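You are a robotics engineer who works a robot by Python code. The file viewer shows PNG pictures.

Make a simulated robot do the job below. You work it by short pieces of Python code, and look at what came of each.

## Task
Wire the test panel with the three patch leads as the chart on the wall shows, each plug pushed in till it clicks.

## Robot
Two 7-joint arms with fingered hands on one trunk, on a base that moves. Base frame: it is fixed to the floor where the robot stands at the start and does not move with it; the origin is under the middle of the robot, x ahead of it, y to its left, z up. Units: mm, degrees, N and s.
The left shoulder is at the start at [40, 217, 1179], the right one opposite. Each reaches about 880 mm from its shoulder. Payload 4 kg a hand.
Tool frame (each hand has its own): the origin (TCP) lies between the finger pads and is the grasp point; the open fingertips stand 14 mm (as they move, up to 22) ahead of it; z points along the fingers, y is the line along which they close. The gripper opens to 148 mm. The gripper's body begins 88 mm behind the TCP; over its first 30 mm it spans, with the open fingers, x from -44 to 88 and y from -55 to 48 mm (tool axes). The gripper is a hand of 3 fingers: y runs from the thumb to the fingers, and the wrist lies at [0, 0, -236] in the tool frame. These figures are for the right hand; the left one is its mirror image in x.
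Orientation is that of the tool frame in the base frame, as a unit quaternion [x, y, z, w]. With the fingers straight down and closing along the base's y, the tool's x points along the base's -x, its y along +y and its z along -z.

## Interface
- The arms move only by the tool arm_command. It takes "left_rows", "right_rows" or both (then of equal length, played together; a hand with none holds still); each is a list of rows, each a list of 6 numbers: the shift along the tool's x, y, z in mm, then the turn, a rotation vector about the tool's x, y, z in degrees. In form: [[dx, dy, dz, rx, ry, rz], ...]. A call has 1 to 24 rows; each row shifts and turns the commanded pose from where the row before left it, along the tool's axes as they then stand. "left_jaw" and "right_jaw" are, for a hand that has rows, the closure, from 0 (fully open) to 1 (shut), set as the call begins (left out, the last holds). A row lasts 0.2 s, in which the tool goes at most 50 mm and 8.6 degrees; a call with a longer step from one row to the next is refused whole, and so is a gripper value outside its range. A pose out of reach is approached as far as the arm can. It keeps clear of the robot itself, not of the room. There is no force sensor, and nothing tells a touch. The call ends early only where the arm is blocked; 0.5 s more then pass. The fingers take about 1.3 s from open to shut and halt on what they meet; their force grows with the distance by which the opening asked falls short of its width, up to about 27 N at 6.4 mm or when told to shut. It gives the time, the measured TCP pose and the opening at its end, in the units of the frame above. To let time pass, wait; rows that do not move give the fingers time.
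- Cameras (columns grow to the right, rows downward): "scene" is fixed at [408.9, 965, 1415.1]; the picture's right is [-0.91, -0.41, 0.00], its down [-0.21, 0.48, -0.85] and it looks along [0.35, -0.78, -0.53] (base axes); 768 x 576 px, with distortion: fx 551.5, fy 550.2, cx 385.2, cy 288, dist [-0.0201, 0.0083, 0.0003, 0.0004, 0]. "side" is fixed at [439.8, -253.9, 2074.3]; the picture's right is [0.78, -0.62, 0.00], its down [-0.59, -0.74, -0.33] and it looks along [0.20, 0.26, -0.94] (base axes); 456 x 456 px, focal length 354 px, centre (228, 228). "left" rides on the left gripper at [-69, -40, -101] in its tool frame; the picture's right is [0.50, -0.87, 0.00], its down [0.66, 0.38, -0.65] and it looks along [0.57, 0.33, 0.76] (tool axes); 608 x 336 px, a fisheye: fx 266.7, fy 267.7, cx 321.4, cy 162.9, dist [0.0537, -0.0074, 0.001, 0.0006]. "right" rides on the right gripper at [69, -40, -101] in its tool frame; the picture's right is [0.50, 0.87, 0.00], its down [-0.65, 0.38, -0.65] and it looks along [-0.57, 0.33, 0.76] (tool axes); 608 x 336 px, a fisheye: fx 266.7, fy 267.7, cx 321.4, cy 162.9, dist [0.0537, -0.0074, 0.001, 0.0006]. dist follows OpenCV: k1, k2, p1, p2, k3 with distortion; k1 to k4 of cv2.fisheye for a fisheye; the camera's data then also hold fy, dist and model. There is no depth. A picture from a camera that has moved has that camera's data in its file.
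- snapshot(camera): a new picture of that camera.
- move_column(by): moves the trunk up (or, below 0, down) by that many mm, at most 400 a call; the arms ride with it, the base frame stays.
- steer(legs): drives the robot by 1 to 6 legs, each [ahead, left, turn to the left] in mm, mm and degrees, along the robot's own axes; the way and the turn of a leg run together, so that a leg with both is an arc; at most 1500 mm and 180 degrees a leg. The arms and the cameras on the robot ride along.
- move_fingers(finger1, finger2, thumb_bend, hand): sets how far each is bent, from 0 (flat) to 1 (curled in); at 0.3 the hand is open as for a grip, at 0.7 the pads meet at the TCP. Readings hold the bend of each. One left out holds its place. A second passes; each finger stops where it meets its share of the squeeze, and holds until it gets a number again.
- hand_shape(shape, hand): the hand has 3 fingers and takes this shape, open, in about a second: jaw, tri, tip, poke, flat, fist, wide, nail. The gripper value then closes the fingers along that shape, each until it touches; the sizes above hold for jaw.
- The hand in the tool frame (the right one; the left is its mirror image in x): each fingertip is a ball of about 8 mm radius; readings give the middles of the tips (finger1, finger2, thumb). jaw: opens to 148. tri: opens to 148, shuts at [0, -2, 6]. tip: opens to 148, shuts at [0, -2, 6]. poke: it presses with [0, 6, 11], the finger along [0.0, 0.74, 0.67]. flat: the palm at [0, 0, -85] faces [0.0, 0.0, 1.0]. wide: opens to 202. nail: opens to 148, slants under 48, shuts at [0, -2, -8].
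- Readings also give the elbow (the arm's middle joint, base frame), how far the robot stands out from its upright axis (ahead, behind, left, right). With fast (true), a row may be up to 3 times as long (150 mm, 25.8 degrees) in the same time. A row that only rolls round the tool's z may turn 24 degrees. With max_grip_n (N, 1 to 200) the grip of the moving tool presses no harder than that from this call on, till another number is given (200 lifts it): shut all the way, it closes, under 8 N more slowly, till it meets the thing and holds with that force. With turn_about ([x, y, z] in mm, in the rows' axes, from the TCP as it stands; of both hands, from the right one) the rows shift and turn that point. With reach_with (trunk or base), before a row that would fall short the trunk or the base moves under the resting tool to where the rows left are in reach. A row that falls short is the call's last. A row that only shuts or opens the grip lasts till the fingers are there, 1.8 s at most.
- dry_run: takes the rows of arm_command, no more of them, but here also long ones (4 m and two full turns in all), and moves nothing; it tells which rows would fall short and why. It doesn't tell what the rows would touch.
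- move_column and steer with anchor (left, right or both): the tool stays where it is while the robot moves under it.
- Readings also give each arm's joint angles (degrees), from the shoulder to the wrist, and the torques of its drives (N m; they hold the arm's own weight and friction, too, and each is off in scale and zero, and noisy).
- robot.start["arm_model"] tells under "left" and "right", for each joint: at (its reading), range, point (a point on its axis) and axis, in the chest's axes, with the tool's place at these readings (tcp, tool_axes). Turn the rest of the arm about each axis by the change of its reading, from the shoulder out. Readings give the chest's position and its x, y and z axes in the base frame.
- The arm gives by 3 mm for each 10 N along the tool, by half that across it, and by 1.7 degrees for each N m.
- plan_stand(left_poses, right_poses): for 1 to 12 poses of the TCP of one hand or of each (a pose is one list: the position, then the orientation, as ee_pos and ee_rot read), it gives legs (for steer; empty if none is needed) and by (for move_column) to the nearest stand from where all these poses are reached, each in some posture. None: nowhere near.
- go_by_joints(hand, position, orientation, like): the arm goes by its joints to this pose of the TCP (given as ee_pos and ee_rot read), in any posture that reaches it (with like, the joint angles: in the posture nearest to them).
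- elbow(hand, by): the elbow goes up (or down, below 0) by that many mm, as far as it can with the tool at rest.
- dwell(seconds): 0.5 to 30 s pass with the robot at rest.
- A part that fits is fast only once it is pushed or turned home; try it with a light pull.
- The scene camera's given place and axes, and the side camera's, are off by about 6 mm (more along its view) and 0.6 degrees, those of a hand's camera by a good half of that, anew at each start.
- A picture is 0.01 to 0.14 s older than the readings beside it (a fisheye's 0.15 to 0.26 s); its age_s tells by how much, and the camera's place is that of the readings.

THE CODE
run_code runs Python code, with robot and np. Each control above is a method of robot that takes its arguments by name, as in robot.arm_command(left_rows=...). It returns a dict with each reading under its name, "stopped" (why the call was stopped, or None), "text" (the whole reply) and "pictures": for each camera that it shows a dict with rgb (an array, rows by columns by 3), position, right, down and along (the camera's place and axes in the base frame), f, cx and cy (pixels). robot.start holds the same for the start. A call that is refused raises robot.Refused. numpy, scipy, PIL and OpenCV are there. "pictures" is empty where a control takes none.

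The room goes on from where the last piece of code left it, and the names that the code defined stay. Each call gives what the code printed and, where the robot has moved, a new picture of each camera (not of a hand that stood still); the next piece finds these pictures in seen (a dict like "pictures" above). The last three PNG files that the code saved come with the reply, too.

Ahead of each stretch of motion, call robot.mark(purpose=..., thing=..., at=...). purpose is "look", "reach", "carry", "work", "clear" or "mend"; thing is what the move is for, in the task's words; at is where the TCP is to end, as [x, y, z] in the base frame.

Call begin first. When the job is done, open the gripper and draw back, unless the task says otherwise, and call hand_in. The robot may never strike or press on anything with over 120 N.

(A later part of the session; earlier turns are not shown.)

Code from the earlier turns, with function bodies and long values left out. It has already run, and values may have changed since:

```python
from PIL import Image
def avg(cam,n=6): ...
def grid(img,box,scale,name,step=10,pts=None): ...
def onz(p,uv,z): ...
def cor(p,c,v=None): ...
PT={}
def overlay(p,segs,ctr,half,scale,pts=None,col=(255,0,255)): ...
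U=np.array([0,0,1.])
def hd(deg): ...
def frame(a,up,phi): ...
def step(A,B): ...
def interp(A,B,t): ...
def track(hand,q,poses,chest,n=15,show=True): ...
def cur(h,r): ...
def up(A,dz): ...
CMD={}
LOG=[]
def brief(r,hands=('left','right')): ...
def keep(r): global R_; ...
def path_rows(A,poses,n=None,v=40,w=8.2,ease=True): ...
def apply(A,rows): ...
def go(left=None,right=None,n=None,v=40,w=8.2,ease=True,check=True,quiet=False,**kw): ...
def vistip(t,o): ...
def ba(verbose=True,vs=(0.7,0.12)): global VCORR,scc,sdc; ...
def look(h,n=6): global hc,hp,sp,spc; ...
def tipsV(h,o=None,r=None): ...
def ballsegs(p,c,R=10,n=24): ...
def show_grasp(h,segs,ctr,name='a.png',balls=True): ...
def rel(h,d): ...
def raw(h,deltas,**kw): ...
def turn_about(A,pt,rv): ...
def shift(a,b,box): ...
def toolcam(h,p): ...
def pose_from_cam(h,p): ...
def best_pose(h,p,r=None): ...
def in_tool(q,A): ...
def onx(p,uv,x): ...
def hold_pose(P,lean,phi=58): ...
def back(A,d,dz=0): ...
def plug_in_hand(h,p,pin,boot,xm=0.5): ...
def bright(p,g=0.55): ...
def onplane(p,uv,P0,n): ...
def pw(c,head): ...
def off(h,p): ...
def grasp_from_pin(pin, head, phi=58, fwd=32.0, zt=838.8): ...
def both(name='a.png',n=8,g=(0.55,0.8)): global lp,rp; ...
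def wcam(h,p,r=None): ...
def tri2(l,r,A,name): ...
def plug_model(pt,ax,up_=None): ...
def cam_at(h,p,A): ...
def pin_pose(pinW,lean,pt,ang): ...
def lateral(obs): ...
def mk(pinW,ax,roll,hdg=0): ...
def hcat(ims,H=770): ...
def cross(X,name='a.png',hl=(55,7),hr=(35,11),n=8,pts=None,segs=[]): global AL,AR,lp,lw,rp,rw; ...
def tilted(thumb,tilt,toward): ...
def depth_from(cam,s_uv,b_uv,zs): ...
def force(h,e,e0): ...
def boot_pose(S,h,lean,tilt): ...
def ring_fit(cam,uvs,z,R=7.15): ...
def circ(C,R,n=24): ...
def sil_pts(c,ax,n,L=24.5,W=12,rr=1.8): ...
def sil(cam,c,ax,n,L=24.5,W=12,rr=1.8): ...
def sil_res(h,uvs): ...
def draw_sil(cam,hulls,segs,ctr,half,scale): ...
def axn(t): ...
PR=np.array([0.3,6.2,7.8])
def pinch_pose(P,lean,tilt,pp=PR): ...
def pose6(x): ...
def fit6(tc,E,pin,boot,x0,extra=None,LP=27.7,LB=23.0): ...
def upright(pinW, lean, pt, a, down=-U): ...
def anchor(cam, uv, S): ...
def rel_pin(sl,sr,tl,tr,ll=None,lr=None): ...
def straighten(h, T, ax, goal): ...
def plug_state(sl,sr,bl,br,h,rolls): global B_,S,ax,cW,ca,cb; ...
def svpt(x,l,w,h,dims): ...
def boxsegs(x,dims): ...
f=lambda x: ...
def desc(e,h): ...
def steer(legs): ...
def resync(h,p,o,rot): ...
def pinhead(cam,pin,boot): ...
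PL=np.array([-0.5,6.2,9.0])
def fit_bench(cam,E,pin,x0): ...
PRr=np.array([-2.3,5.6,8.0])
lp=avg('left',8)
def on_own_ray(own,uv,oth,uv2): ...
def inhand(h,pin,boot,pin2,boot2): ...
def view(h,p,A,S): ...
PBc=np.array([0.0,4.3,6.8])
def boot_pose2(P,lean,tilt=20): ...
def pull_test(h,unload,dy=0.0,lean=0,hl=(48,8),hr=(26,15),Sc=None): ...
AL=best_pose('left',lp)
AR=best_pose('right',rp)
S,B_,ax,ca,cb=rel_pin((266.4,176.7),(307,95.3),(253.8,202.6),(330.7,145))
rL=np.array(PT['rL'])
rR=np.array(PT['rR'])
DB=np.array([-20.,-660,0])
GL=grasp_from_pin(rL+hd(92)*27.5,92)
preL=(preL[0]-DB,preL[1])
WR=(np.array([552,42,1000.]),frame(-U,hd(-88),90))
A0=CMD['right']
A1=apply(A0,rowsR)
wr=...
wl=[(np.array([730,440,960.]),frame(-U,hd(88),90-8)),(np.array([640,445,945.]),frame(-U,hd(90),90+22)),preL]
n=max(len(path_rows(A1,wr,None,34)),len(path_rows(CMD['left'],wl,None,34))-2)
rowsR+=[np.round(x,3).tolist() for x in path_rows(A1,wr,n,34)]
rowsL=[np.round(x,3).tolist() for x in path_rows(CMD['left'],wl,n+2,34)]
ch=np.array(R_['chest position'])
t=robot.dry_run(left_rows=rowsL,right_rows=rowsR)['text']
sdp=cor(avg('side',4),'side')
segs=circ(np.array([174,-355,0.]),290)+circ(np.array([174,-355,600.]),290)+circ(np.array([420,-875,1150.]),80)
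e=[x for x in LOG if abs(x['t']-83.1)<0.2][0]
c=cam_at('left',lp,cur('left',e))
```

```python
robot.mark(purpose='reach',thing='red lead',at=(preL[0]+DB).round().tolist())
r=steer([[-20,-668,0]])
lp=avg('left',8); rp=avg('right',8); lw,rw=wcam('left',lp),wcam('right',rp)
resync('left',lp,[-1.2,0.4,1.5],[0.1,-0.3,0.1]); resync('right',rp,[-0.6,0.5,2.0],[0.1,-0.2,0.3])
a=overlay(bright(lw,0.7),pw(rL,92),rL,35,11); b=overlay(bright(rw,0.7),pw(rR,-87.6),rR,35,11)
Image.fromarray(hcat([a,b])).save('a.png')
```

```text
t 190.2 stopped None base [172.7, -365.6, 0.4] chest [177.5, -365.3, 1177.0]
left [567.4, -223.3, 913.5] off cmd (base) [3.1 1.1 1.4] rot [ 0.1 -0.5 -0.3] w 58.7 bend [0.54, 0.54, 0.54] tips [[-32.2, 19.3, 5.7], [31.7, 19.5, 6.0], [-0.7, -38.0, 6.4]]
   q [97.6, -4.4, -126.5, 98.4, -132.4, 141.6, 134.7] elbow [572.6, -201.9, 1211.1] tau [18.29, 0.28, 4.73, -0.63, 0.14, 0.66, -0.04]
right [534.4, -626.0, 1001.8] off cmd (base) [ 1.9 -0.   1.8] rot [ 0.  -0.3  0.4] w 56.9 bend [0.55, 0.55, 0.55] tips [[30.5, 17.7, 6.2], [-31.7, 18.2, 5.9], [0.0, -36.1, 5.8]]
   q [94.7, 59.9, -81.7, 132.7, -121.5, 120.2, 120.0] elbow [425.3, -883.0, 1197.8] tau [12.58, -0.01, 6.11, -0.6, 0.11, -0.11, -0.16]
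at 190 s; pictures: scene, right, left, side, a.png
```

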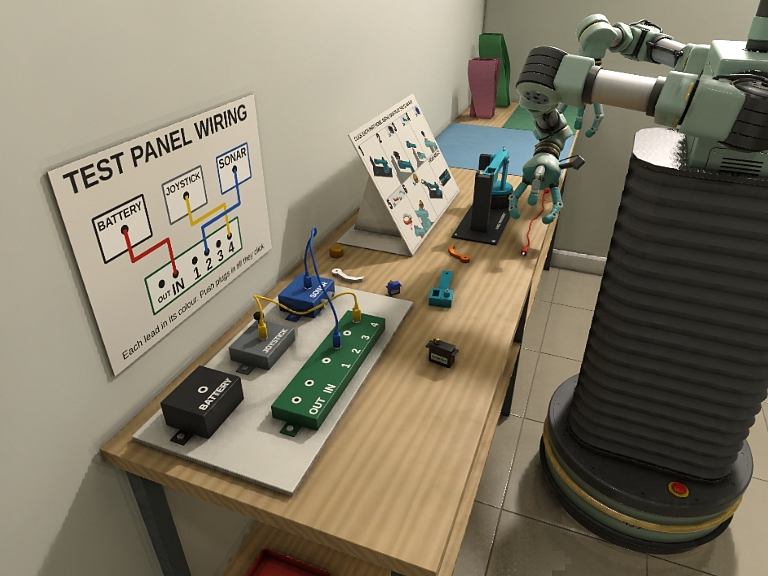

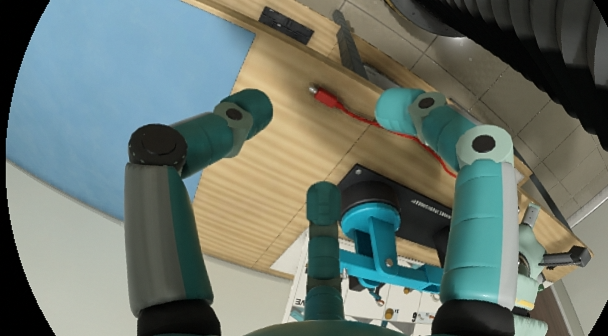

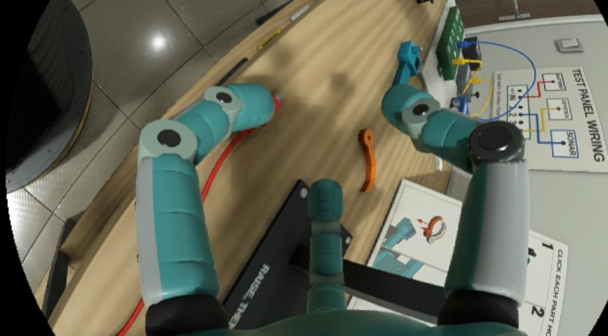

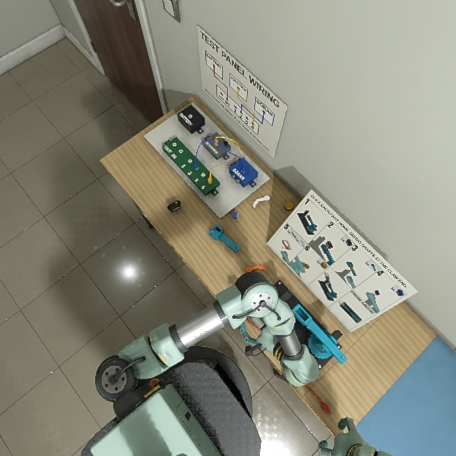

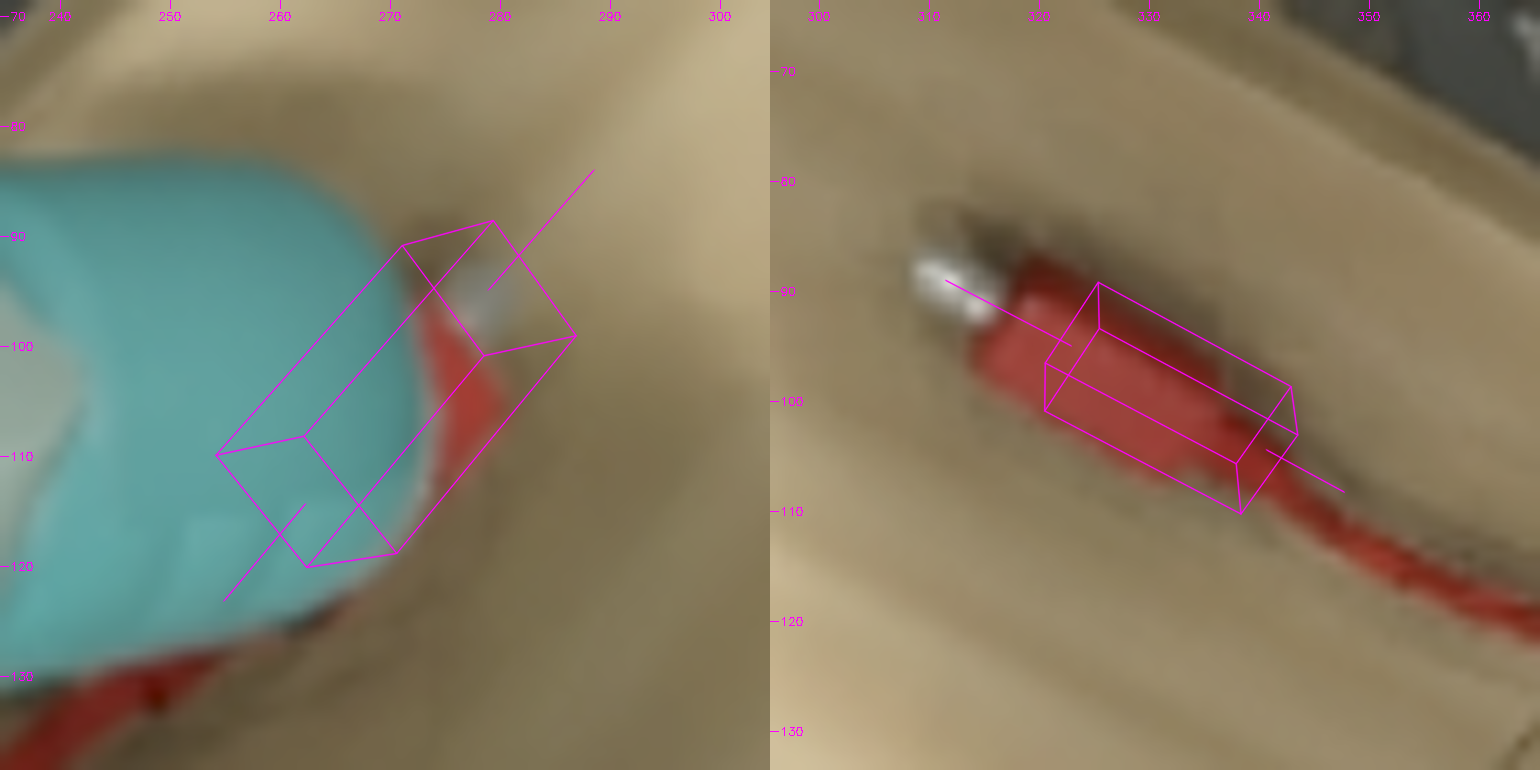

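```python
Image.fromarray(hcat([grid(bright(rp,0.8)['rgb'],(303,78,353,118),20,None,5),grid(bright(lp,0.8)['rgb'],(235,85,290,140),15,None,5)],800)).save('b.png')
cR,hR=fit_bench(rw,[(314,95.5),(316,90.5),(319,86.8),(322,87),(329,91.3),(336,95.7),(318,99.3),(324,103.3),(330.5,107.5),(333,107)],None,[584,-592,-88])
for nm,u in(('pin tip',(309,87.7)),('boot end',(341,107))): p=onz(rw,np.array(u),826.6); print(nm,p.round(1),'%.1f'%((p-cR)@hd(hR)))
for nm,u in(('pin tip',(280.5,93.5)),('boot end',(247.5,130.5))): print(nm,onz(lw,np.array(u),826.6).round(1))
Image.fromarray(draw_sil(bright(rw,0.8),[sil(rw,cR,hd(hR),U)],[(cR+hd(hR)*23,cR-hd(hR)*23)],cR,28,14)).save('a.png')
```

```text
centre [ 584.3 -591.2  826.6] head -91.6 rms 0.35
pin tip [ 584.9 -613.2  826.6] 22.1
boot end [ 585.7 -568.7  826.6] -22.5
pin tip [ 565.  -162.4  826.6]
boot end [ 565.5 -207.3  826.6]
at 190 s; pictures: b.png, a.png
```

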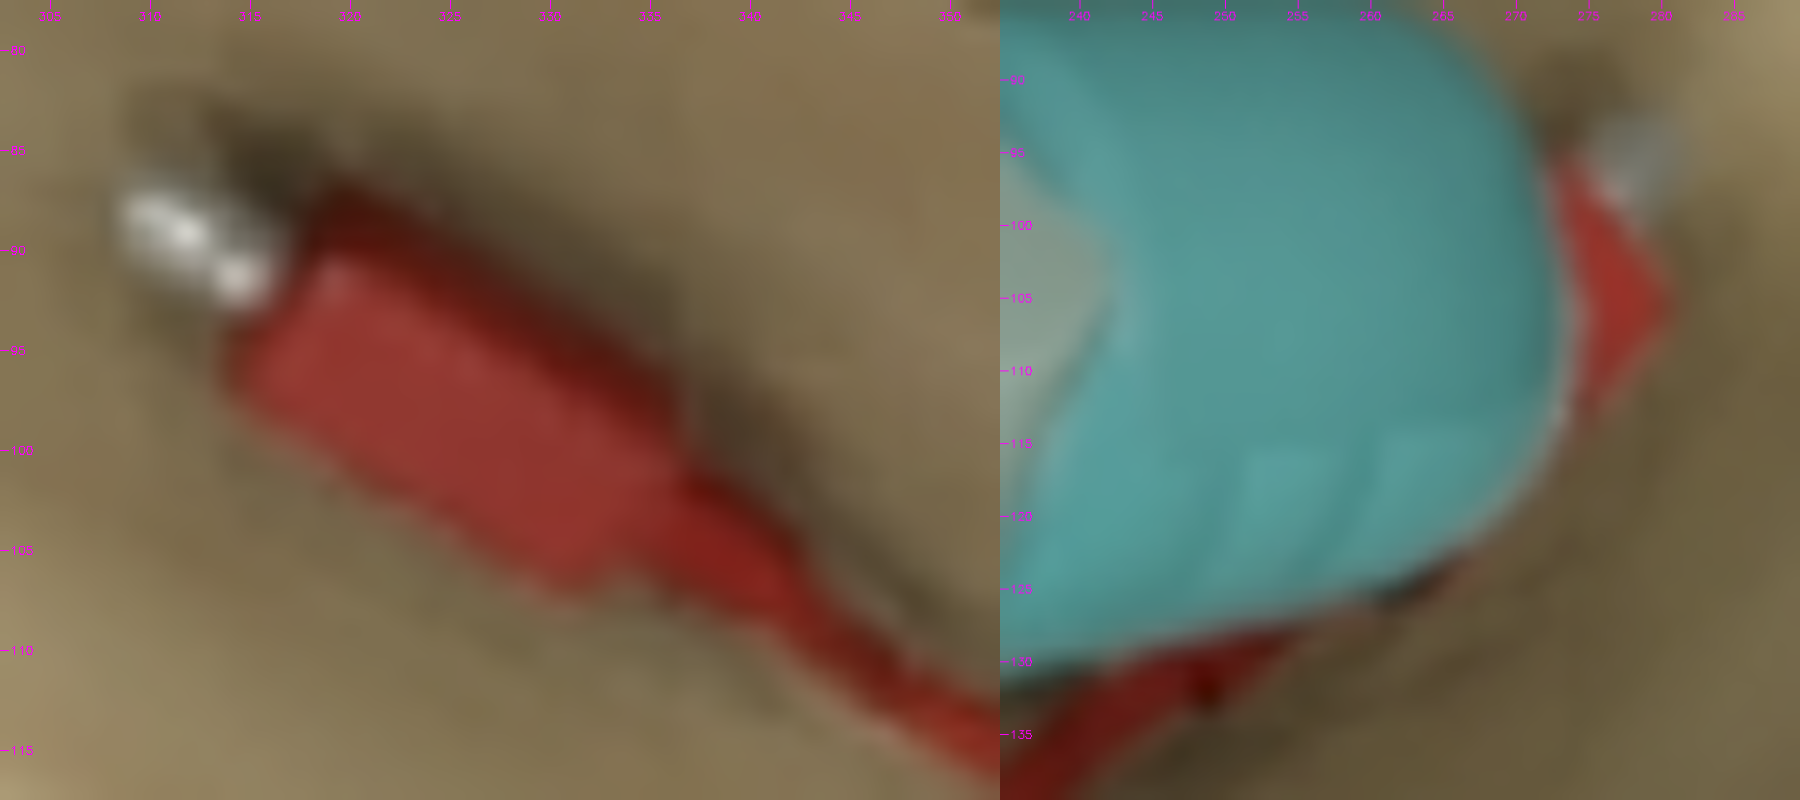

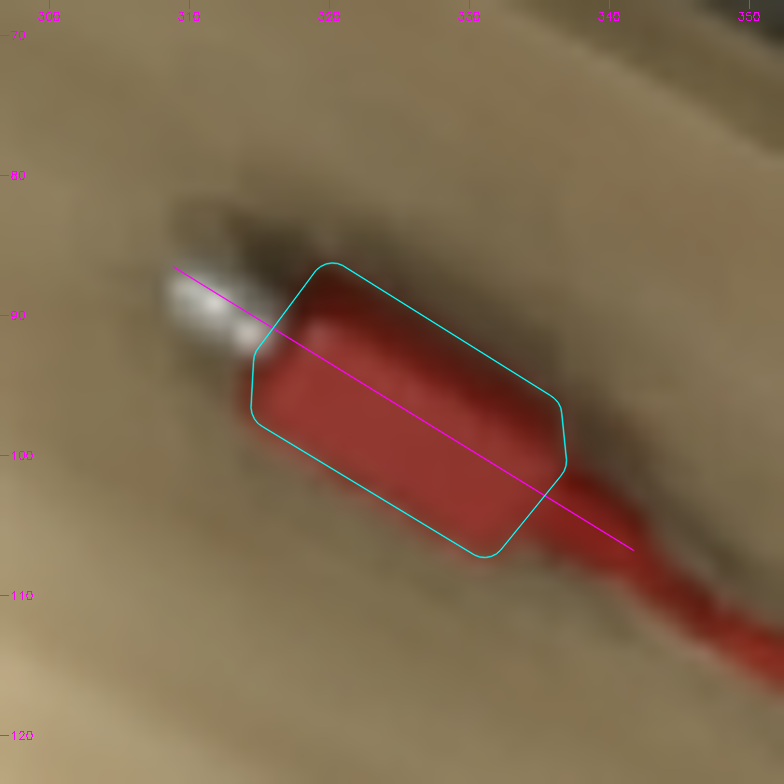

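```python
cL=np.array([565.5,-184.8,826.6]); hL=91.5
GL=grasp_from_pin(cL+hd(hL)*27.7,hL,fwd=34.5); oL=np.array([-0.5,-0.8,1.7]); Gc=(GL[0]-oL,GL[1]); print(GL[0])
robot.mark(purpose='reach',thing='red plug (near end)',at=Gc[0].round().tolist())
r=go(left=[back(Gc,24,14),Gc],v=22,left_jaw=0.81); 
lp=avg('left',8); lw=wcam('left',bright(lp,0.7)); print(off('left',lp),best_pose('left',lp)[0])
Image.fromarray(draw_sil(lw,[sil(lw,cL,hd(hL),U)],[(cL+hd(hL)*22.3,cL-hd(hL)*23)],cL,55,8)).save('a.png')
```

```text
[ 565.68 -191.6   838.8 ]
rows 5
t 191.7 stopped None base [172.7, -365.5, 0.4] chest [178.6, -368.4, 1176.7]
left [566.1, -191.7, 840.5] off cmd (base) [-0.1 -0.9  3.4] rot [ 0.4 -0.5  0.2] w 28.1 bend [0.63, 0.63, 0.62] tips [[-18.7, 9.2, 5.7], [19.4, 9.4, 5.8], [-0.3, -22.5, 6.1]]
   q [88.5, -1.6, -131.1, 95.9, -137.7, 136.1, 139.1] elbow [575.8, -181.9, 1151.6] tau [16.74, 0.71, 4.28, 0.01, -0.1, 0.03, 0.0]
[ 0.36 -0.82  2.68] [ 566.54 -191.62  839.78]
at 192 s; pictures: scene, left, side, a.png
```

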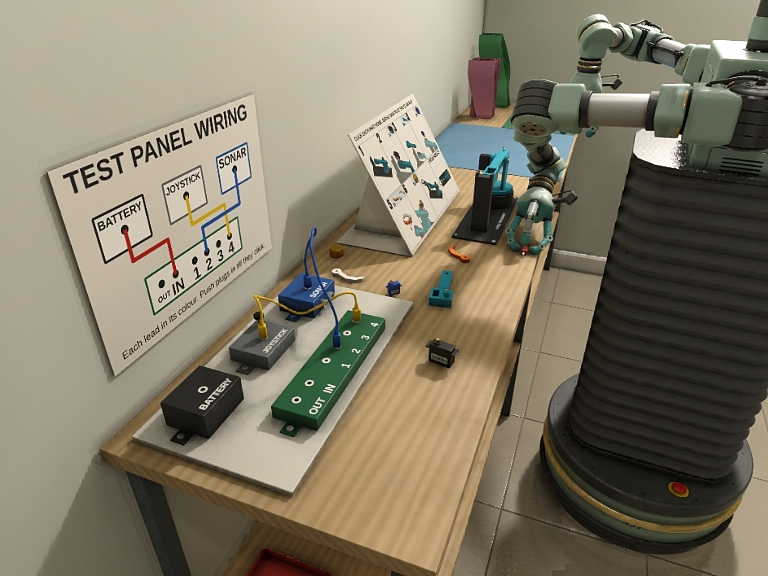

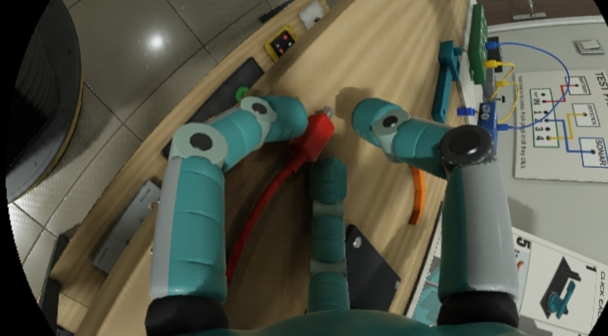

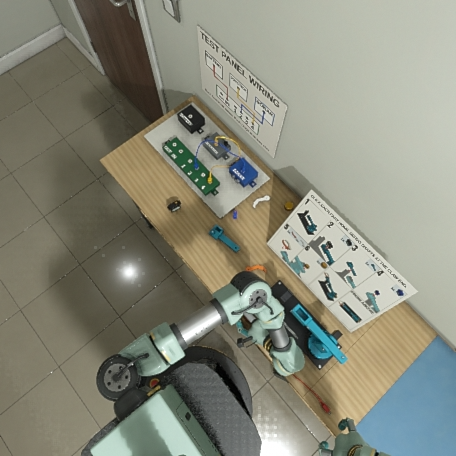

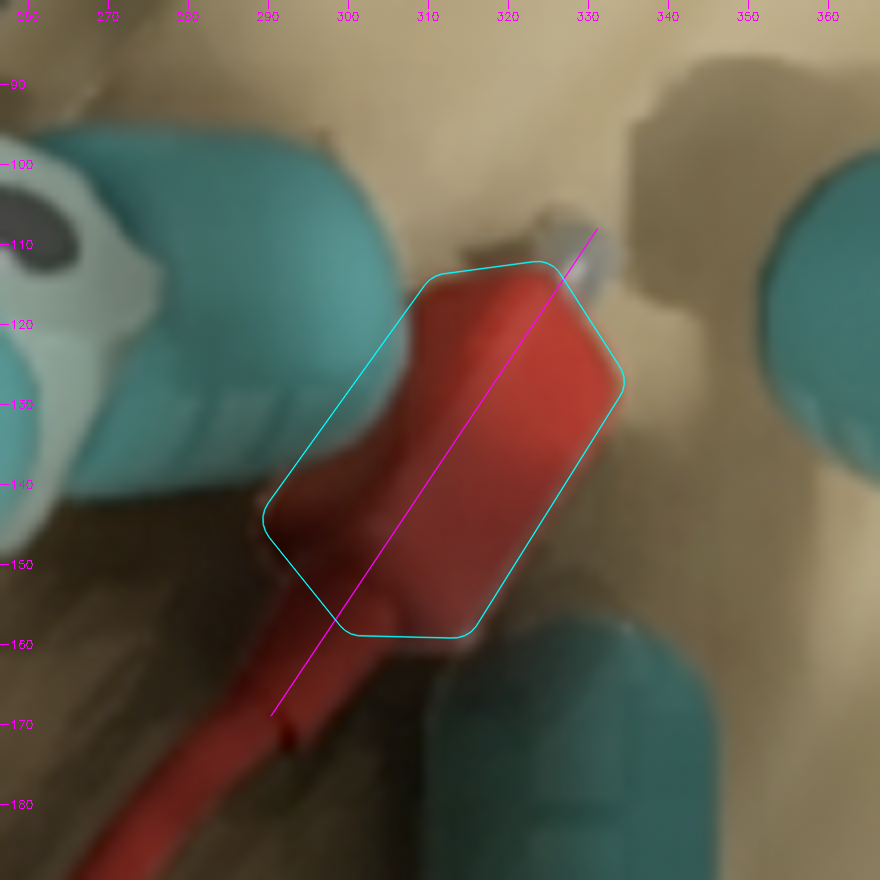

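```python
import inspect
print(PL,PR,PRr,PBc)
cross(cL,hl=(70,5),hr=(150,2.4),n=4)
print(AL[0],AR[0])
```

```text
[-0.5  6.2  9. ] [0.3 6.2 7.8] [-2.3  5.6  8. ] [0.  4.3 6.8]
[ 566.54 -191.62  839.78] [ 534.18 -629.41 1001.6 ]
at 192 s; pictures: a.png
```

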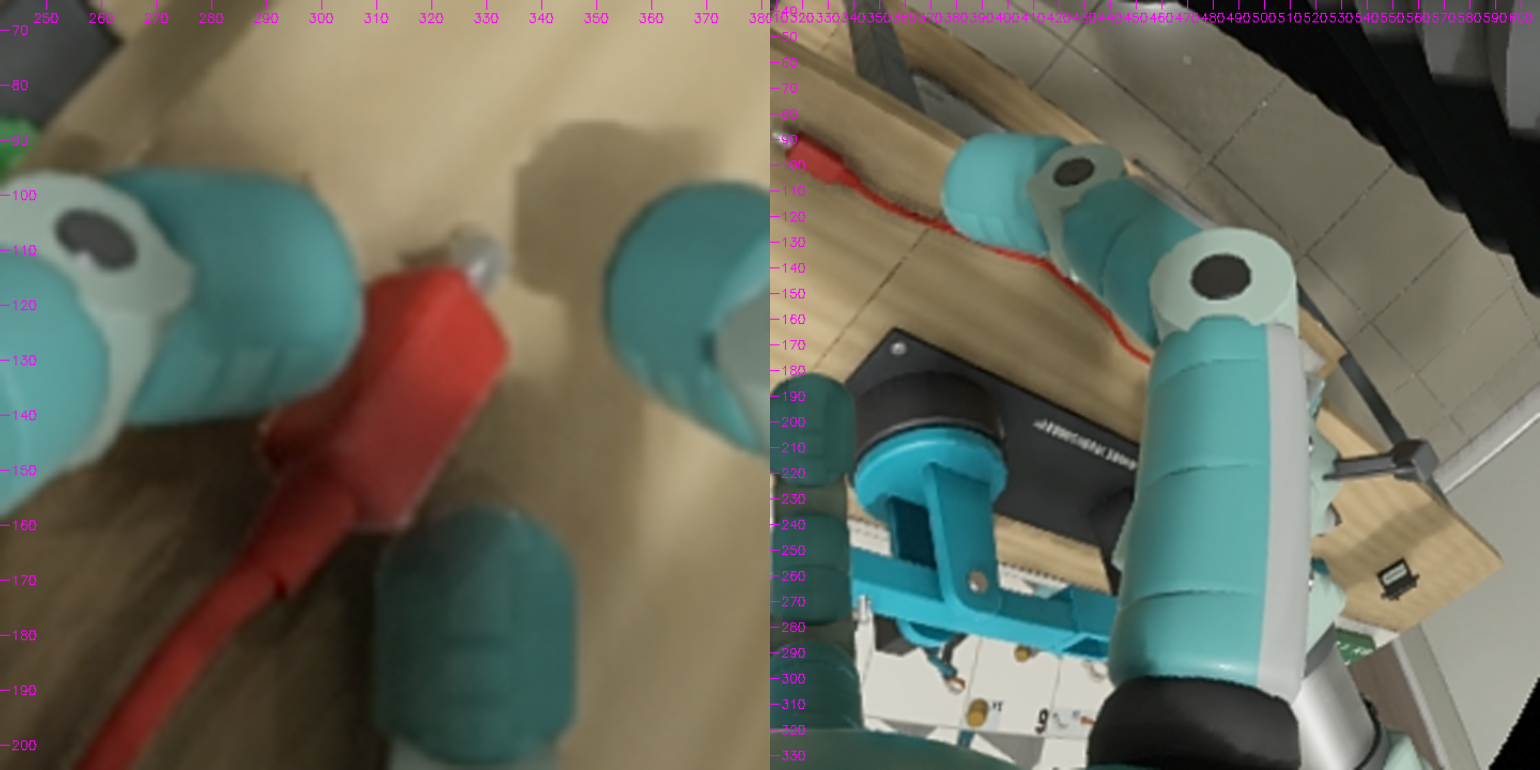

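```python
robot.mark(purpose='reach',thing='red lead plug (for BATTERY)',at=CMD['left'][0].round().tolist())
r=keep(robot.move_fingers(finger1=0.70,finger2=0.70,hand='left')); brief(r,['left'])
r=keep(robot.move_fingers(thumb_bend=0.70,hand='left')); brief(r,['left'])
cross(cL,hl=(70,7),hr=(150,2.4),n=4)
print(AL[0],AR[0])
```

```text
t 192.6 stopped None base [172.7, -365.5, 0.4] chest [179.0, -368.2, 1176.6]
left [567.2, -191.2, 837.9] off cmd (base) [ 1.  -0.4  0.8] rot [ 0.3 -0.4  0.1] w 15.7 bend [0.66, 0.65, 0.62] tips [[-12.4, 5.7, 7.9], [13.1, 6.6, 8.1], [-0.3, -22.5, 6.1]]
   q [88.5, -1.6, -131.1, 96.0, -137.7, 136.0, 139.1] elbow [577.2, -179.0, 1149.2] tau [18.47, -0.26, 4.35, 0.32, 0.04, 0.5, -0.07]
t 193.6 stopped None base [172.7, -365.5, 0.4] chest [179.0, -368.1, 1176.6]
left [567.2, -191.3, 838.0] off cmd (base) [ 1.  -0.5  0.9] rot [ 0.3 -0.4  0.1] w 4.1 bend [0.66, 0.65, 0.7] tips [[-12.4, 5.7, 7.9], [13.7, 7.5, 8.2], [0.4, -8.1, 6.2]]
   q [88.5, -1.7, -131.1, 95.9, -137.7, 136.0, 139.1] elbow [577.2, -179.0, 1149.2] tau [18.09, 0.13, 4.52, 0.11, 0.01, 0.51, -0.03]
[ 567.41 -192.12  838.45] [ 534.45 -629.07 1001.58]
at 194 s; pictures: scene, left, side, a.png
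```

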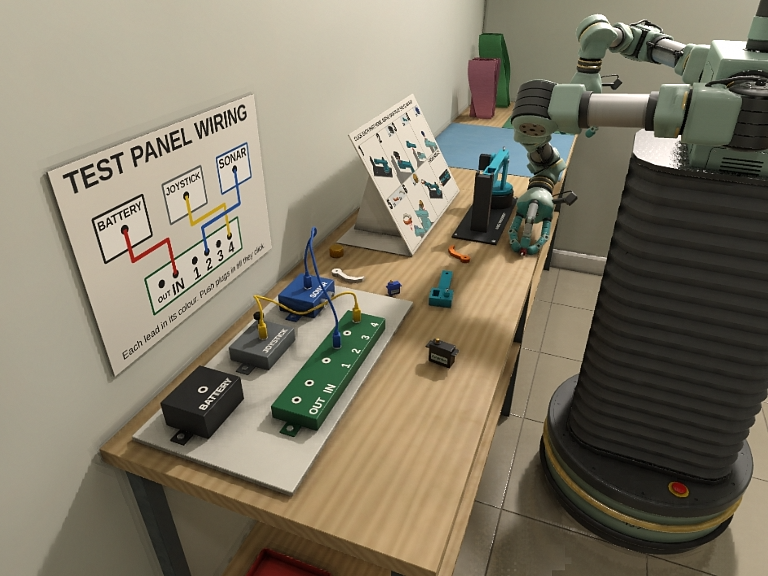

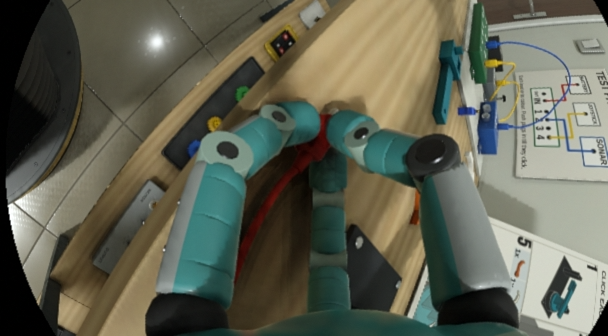

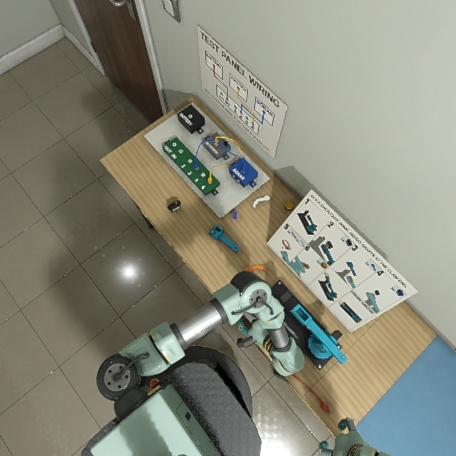

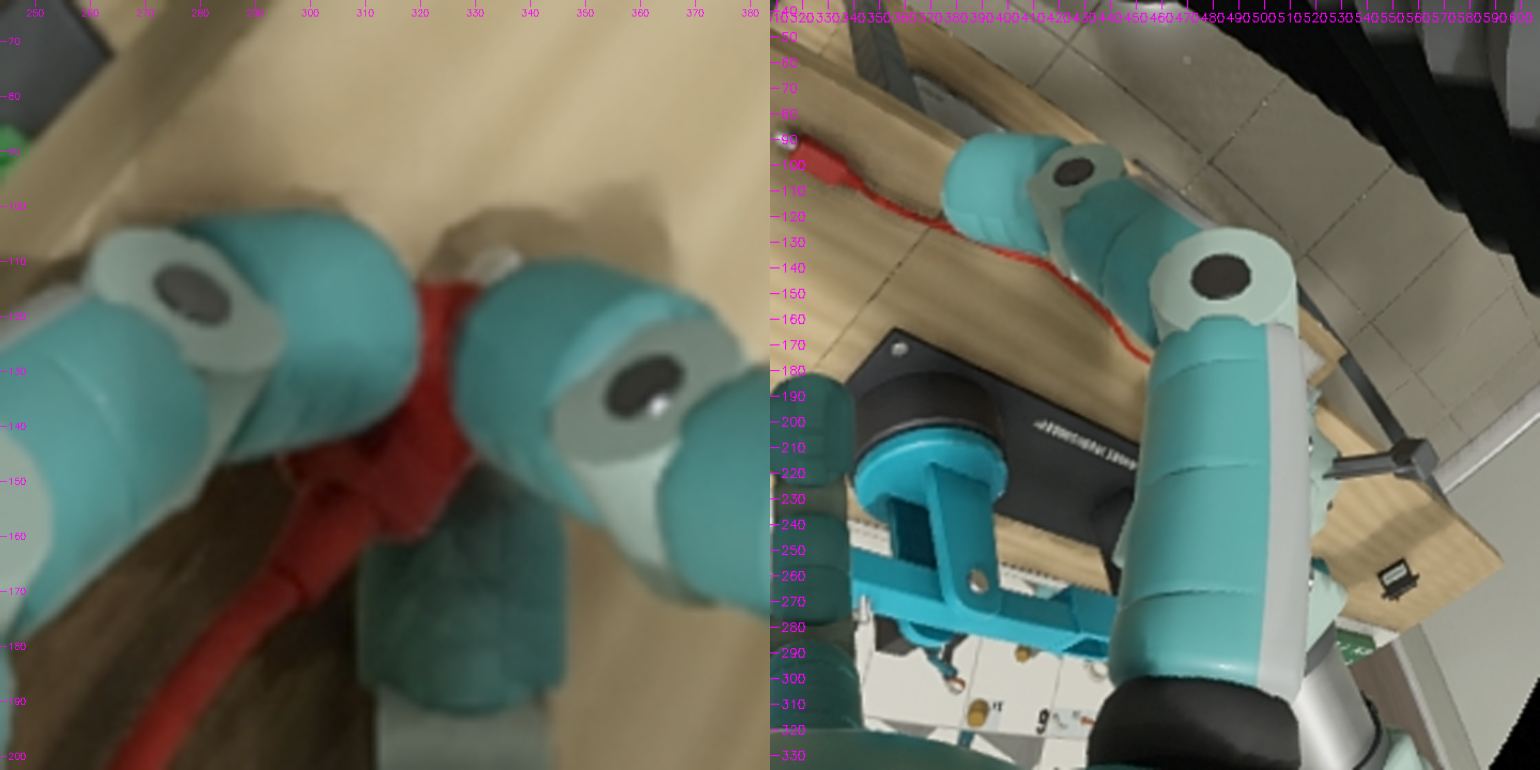

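```python
P0=CMD['left'][0]+CMD['left'][1]@PL
print(P0,cR)
hR=-90.0
GRc=grasp_from_pin(cR+27.7*hd(hR),hR,fwd=34.5,zt=839)
Lw=[pinch_pose(P0+[1,-4,10],91,-58,PL),pinch_pose(P0+[5,-24,28],91,-34,PL),pinch_pose(P0+[9,-46,40],93,-10,PL),pinch_pose(P0+[12,-66,47],95,15,PL)]
bR=np.array([cR[0],cR[1],0])
Rw=[pinch_pose(bR+[-37,-14,975],-88,-18),pinch_pose(bR+[-12,21,925],-89,-42),back(GRc,42,6)]
print([w[0].round() for w in Lw],[w[0].round() for w in Rw])
ch=np.array(R_['chest position'])
track('left',np.array(R_['left_joint angles']),Lw,ch); track('right',np.array(R_['right_joint angles']),Rw+[GRc],ch)
rl=path_rows(CMD['left'],Lw,13,22,8.2,True); rr=path_rows(CMD['right'],Rw,13,22,8.2,True); n=max(len(rl),len(rr)); print(len(rl),len(rr))
rl=path_rows(CMD['left'],Lw,n,22,8.2,True); rr=path_rows(CMD['right'],Rw,n,22,8.2,True)
print(robot.dry_run(left_rows=[x.tolist() for x in rl],right_rows=[x.tolist() for x in rr])['text'])
A,B=CMD['left'],CMD['right']
for a,b in zip(rl,rr):
    A=apply(A,[a]); B=apply(B,[b]); la=[A[0]-A[1][:,2]*s for s in np.linspace(0,236,9)]; lb=[B[0]-B[1][:,2]*s for s in np.linspace(0,236,9)]
    print(A[0].round(),la[-1].round(),B[0].round(),lb[-1].round(),round(min(np.linalg.norm(x-y) for x in la for y in lb)))
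s1=avg('side',6); s2=avg('scene',6)
a=grid(s1['rgb'],(230,290,380,440),5,None); 
Image.fromarray(a).save('b.png')
```

```text
[ 565.57 -186.46  827.07] [ 584.35 -591.17  826.6 ]
[array([ 567., -195.,  847.]), array([ 571., -210.,  866.]), array([ 575., -228.,  877.]), array([ 577., -244.,  881.])] [array([ 548., -609.,  984.]), array([ 573., -570.,  935.]), array([ 584., -549.,  867.])]
left [ 567. -195.  847.] q [  89.   -2. -131.   96. -137.  136.  138.] err 0.0 worst 0.0 elbow [ 578. -183. 1155.] wrist [ 571. -395.  972.]
left [ 571. -210.  866.] q [  91.   14. -114.  110. -137.  126.  143.] err 0.1 worst 0.1 elbow [ 575.  -86. 1173.] wrist [ 573. -342. 1062.]
left [ 575. -228.  877.] q [  86.   30.  -99.  119. -135.  113.  145.] err 0.1 worst 0.1 elbow [ 545.    6. 1150.] wrist [ 577. -269. 1109.]
left [ 577. -244.  881.] q [  73.   44.  -83.  123. -128.   93.  145.] err 0.2 worst 0.2 elbow [ 487.   83. 1101.] wrist [ 572. -183. 1109.]
right [ 548. -609.  984.] q [  99.   43.  -95.  130. -134.  132.  126.] err 0.1 worst 0.1 elbow [ 498. -811. 1222.] wrist [ 545. -536. 1209.]
right [ 573. -570.  935.] q [  98.   18. -114.  116. -143.  141.  131.] err 0.1 worst 0.1 elbow [ 568. -670. 1217.] wrist [ 570. -412. 1110.]
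right [ 584. -549.  867.] q [  90.    2. -127.   97. -145.  143.  129.] err 0.1 worst 0.1 elbow [ 580. -571. 1162.] wrist [ 584. -349.  992.]
right [ 584. -584.  839.] q [  87.    6. -129.   98. -148.  140.  131.] err 0.0 worst 0.0 elbow [ 578. -600. 1142.] wrist [ 584. -384.  964.]
13 13
every row is in reach
left fingertips at the last pose, as now bent (base frame): [[565.0, -253.0, 876.0], [591.0, -252.0, 876.0], [576.0, -238.0, 874.0]]
right fingertips at the last pose, as now bent (base frame): [[553.0, -544.0, 851.0], [616.0, -544.0, 851.0], [584.0, -573.0, 897.0]]
[ 567. -194.  845.] [ 571. -394.  970.] [ 538. -624.  997.] [ 537. -612. 1233.] 234
[ 568. -199.  852.] [ 571. -385.  997.] [ 542. -618.  992.] [ 540. -582. 1225.] 232
[ 569. -203.  857.] [ 572. -371. 1022.] [ 546. -612.  987.] [ 543. -553. 1215.] 226
[ 570. -207.  862.] [ 573. -356. 1045.] [ 550. -604.  978.] [ 548. -523. 1200.] 211
[ 571. -211.  867.] [ 574. -339. 1065.] [ 556. -596.  968.] [ 553. -492. 1180.] 189
[ 572. -216.  869.] [ 575. -321. 1081.] [ 562. -587.  956.] [ 559. -463. 1158.] 163
[ 573. -221.  872.] [ 576. -301. 1094.] [ 567. -578.  945.] [ 564. -437. 1134.] 141
[ 574. -225.  875.] [ 577. -281. 1105.] [ 572. -571.  932.] [ 569. -414. 1108.] 133
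[ 575. -230.  877.] [ 577. -260. 1112.] [ 575. -565.  918.] [ 573. -396. 1083.] 140
[ 576. -234.  879.] [ 576. -238. 1114.] [ 578. -560.  904.] [ 576. -381. 1057.] 144
[ 576. -238.  880.] [ 574. -216. 1115.] [ 581. -555.  889.] [ 580. -367. 1032.] 144
[ 577. -242.  881.] [ 573. -194. 1112.] [ 583. -551.  875.] [ 583. -355. 1006.] 136
[ 577. -244.  881.] [ 572. -183. 1109.] [ 584. -549.  867.] [ 584. -349.  992.] 130
at 194 s; pictures: scene, side, b.png
```

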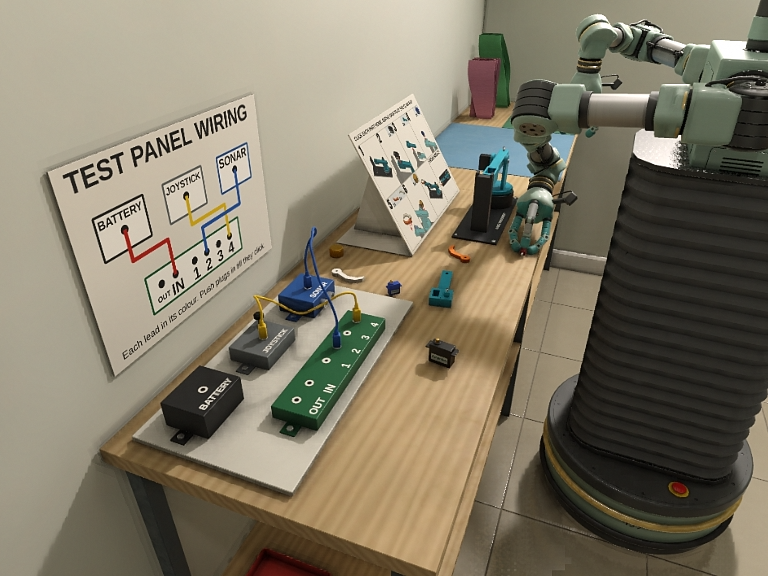

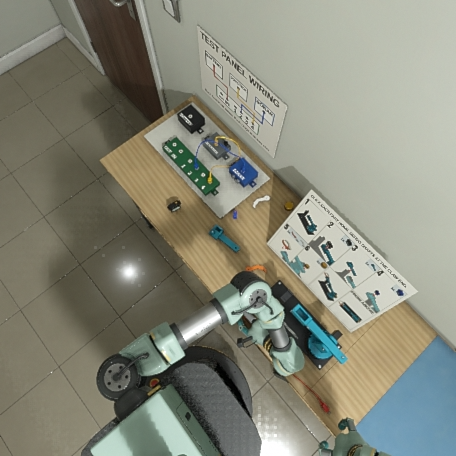

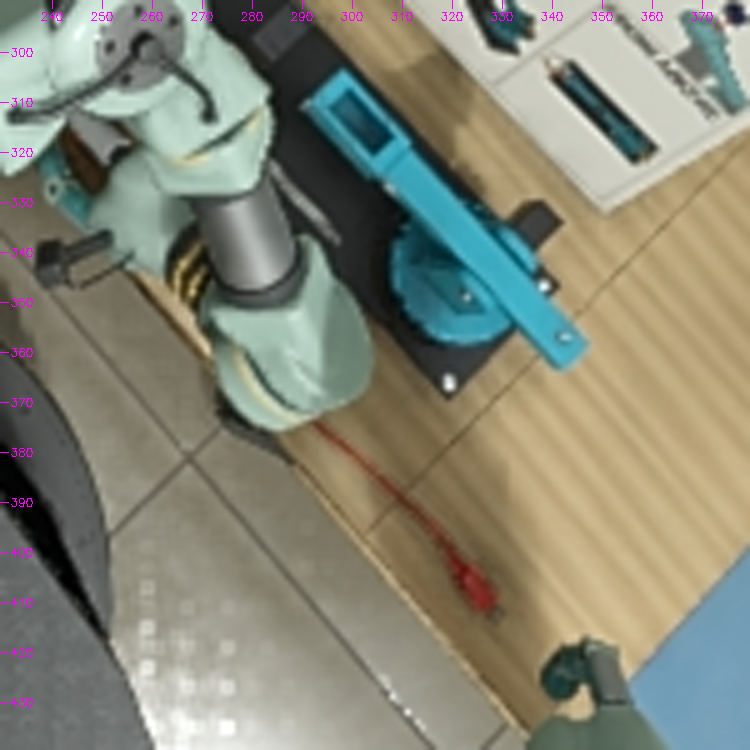

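```python
for i,e in enumerate(LOG):
    if 'left_ee_pos' not in e: continue
    A=cur('left',e); B=cur('right',e)
    la=[A[0]-A[1][:,2]*s for s in np.linspace(0,236,17)]; lb=[B[0]-B[1][:,2]*s for s in np.linspace(0,236,17)]
    d=min(np.linalg.norm(x-y) for x in la for y in lb)
    if d<175 and A[0][0]<660: print(i,e['t'],A[0].round(),la[-1].round(),B[0].round(),lb[-1].round(),round(d),e['stopped'])
```

```text
11 24.0 [551. 408. 894.] [ 525.  529. 1095.] [565.  86. 871.] [558. 286. 996.] 157 None
12 26.7 [552. 385. 885.] [ 525.  506. 1086.] [565.  51. 841.] [582. 252. 965.] 159 None
13 27.8 [552. 385. 885.] [ 525.  506. 1085.] [563.  50. 839.] [580. 250. 962.] 158 None
14 29.2 [552. 385. 885.] [ 525.  506. 1085.] [563.  50. 839.] [580. 250. 962.] 158 None
72 139.5 [592. -92. 883.] [ 585.  -32. 1111.] [ 602. -399.  868.] [ 595. -199.  994.] 132 None
73 140.9 [591. -93. 883.] [ 584.  -32. 1111.] [ 600. -433.  840.] [ 593. -234.  966.] 158 None
74 142.2 [591. -93. 882.] [ 584.  -32. 1109.] [ 599. -436.  839.] [ 591. -237.  965.] 161 None
75 143.4 [591. -93. 882.] [ 583.  -33. 1110.] [ 599. -436.  839.] [ 591. -237.  965.] 161 None
at 194 s; pictures: none, as the robot has not moved
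```

```python
Lw[-1]=pinch_pose(P0+[12,-64,47],95,15,PL)
Rw[-1]=back(GRc,39,6)
robot.mark(purpose='reach',thing='red lead plug (for IN)',at=GRc[0].round().tolist())
r=go(left=Lw,right=Rw,n=13,v=22,right_jaw=0.81)
rp=avg('right',8); rw=wcam('right',bright(rp,0.8)); lp=avg('left',4)
print(best_pose('right',rp)[0],off('right',rp))
a=draw_sil(rw,[sil(rw,cR,hd(hR),U,24.3,12.1)],[],cR,40,11)
b=overlay(rw,[],cR,40,11)
Image.fromarray(hcat([a,b])).save('a.png')
```

```text
rows 13
t 197.5 stopped None base [172.7, -365.5, 0.4] chest [177.8, -364.6, 1175.2]
left [576.4, -241.5, 883.1] off cmd (base) [-0.9  0.6  1.9] rot [ 0.1 -0.3  0.2] w 4.0 bend [0.66, 0.65, 0.7] tips [[-12.4, 5.7, 7.9], [13.7, 7.5, 8.2], [0.4, -8.1, 6.2]]
   q [73.4, 44.1, -81.5, 124.9, -129.2, 94.9, 145.8] elbow [484.6, 88.0, 1099.3] tau [16.12, 1.33, 6.28, 0.79, -0.08, 0.0, 0.03]
right [583.4, -550.3, 867.7] off cmd (base) [-0.9  1.   2. ] rot [ 0.1 -0.3  0.2] w 28.1 bend [0.62, 0.63, 0.62] tips [[18.1, 10.9, 6.4], [-19.1, 11.0, 5.8], [0.4, -21.8, 5.8]]
   q [92.6, 1.5, -129.6, 99.4, -139.9, 138.5, 134.5] elbow [578.9, -567.8, 1172.4] tau [19.23, 0.1, 5.05, 0.08, 0.27, 0.36, -0.15]
[ 583.89 -550.33  868.18] [-0.46  0.96  2.51]
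at 198 s; pictures: scene, right, left, side, a.png
```

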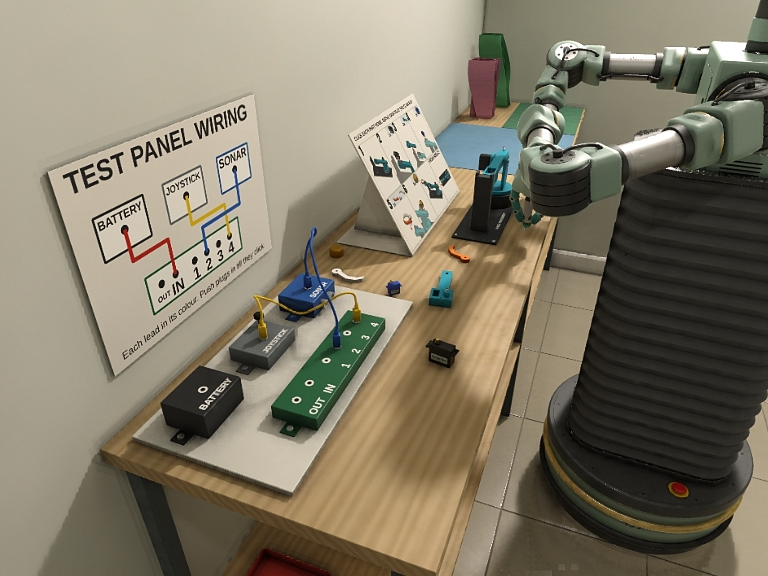

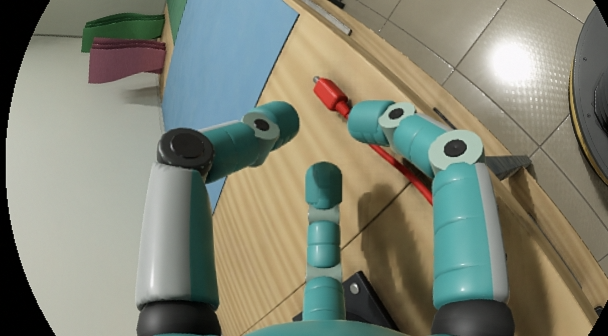

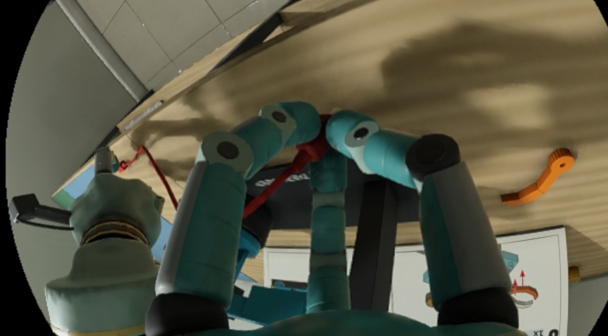

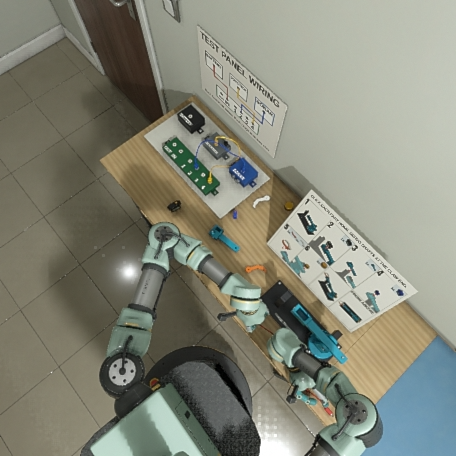

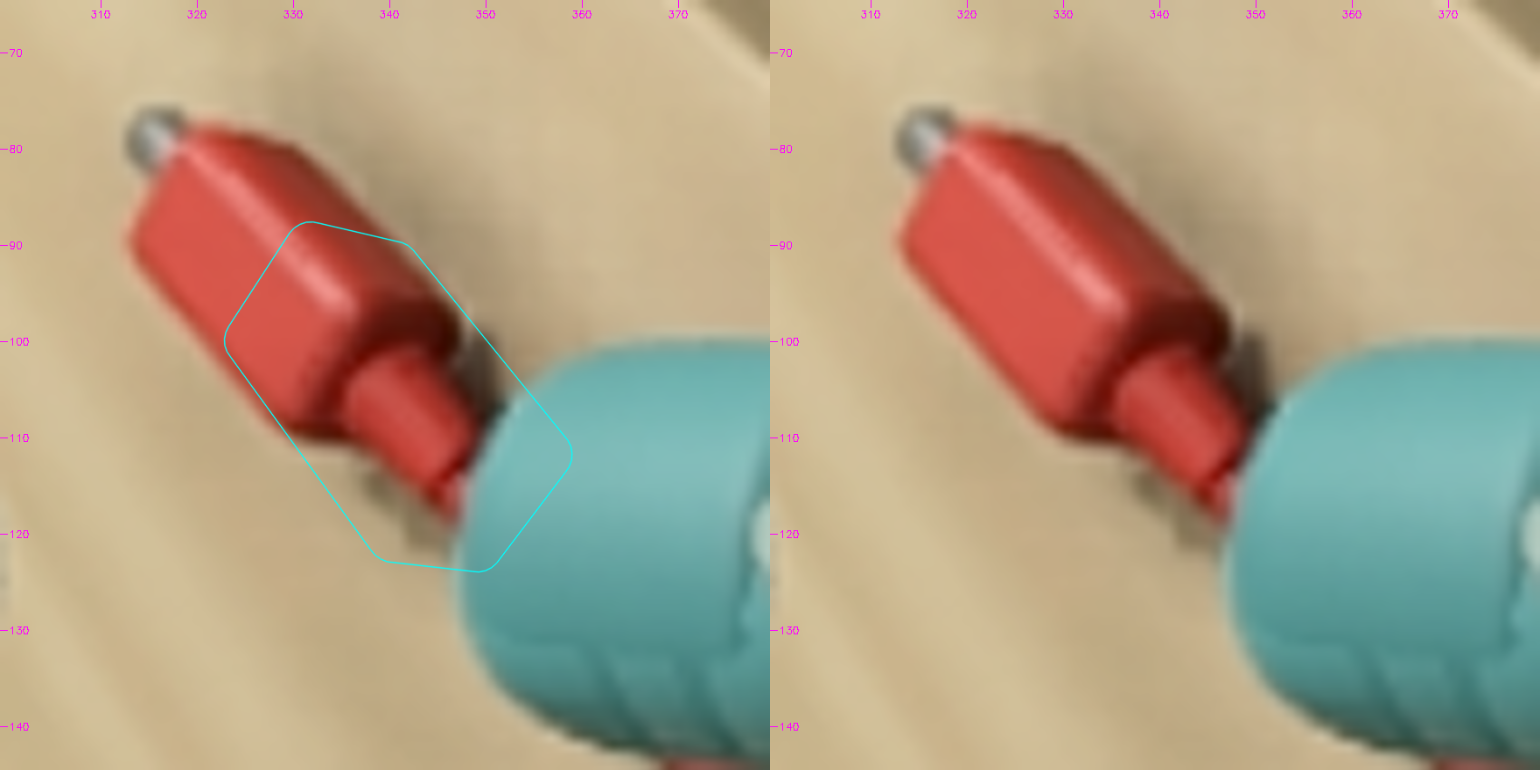

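```python
E=np.array([(127,243),(145,205),(215,123),(250,130),(297,148),(360,200),(420,262),(455,305),(461,325),(330,442),(295,432),(230,366),(170,297)])/9.625+[299.5,64.5]
cR,hR=fit_bench(rw,E,None,np.array([585,-604,-90.]))
segs=[(cR-hd(hR)*23,cR+hd(hR)*22.3)]
a=draw_sil(rw,[sil(rw,cR,hd(hR),U,24.3,12.1)],segs,cR,40,11)
x,res=fit6(rw,E,None,np.r_[cR,hR,0,0]) if False else (None,None)
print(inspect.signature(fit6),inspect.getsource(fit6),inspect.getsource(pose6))
lw=wcam('left',bright(lp,0.6)); b=overlay(lw,segs,cR,45,10)
Image.fromarray(hcat([a,b])).save('a.png')
```

```text
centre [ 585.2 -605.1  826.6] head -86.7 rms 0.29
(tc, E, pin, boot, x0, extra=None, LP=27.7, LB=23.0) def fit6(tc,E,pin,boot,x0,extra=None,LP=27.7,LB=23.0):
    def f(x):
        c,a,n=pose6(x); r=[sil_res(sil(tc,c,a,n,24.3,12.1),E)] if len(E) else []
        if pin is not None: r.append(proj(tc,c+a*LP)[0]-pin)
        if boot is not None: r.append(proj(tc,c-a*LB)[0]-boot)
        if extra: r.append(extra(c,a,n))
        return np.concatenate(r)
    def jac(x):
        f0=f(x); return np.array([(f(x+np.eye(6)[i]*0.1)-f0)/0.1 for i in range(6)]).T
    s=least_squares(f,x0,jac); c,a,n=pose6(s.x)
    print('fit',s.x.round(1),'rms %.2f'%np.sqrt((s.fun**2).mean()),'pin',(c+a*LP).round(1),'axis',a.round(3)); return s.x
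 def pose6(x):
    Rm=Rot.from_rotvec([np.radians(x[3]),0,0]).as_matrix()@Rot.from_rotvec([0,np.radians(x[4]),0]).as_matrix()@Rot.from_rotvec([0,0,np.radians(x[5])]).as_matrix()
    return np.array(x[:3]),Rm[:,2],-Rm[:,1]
at 198 s; pictures: a.png
```

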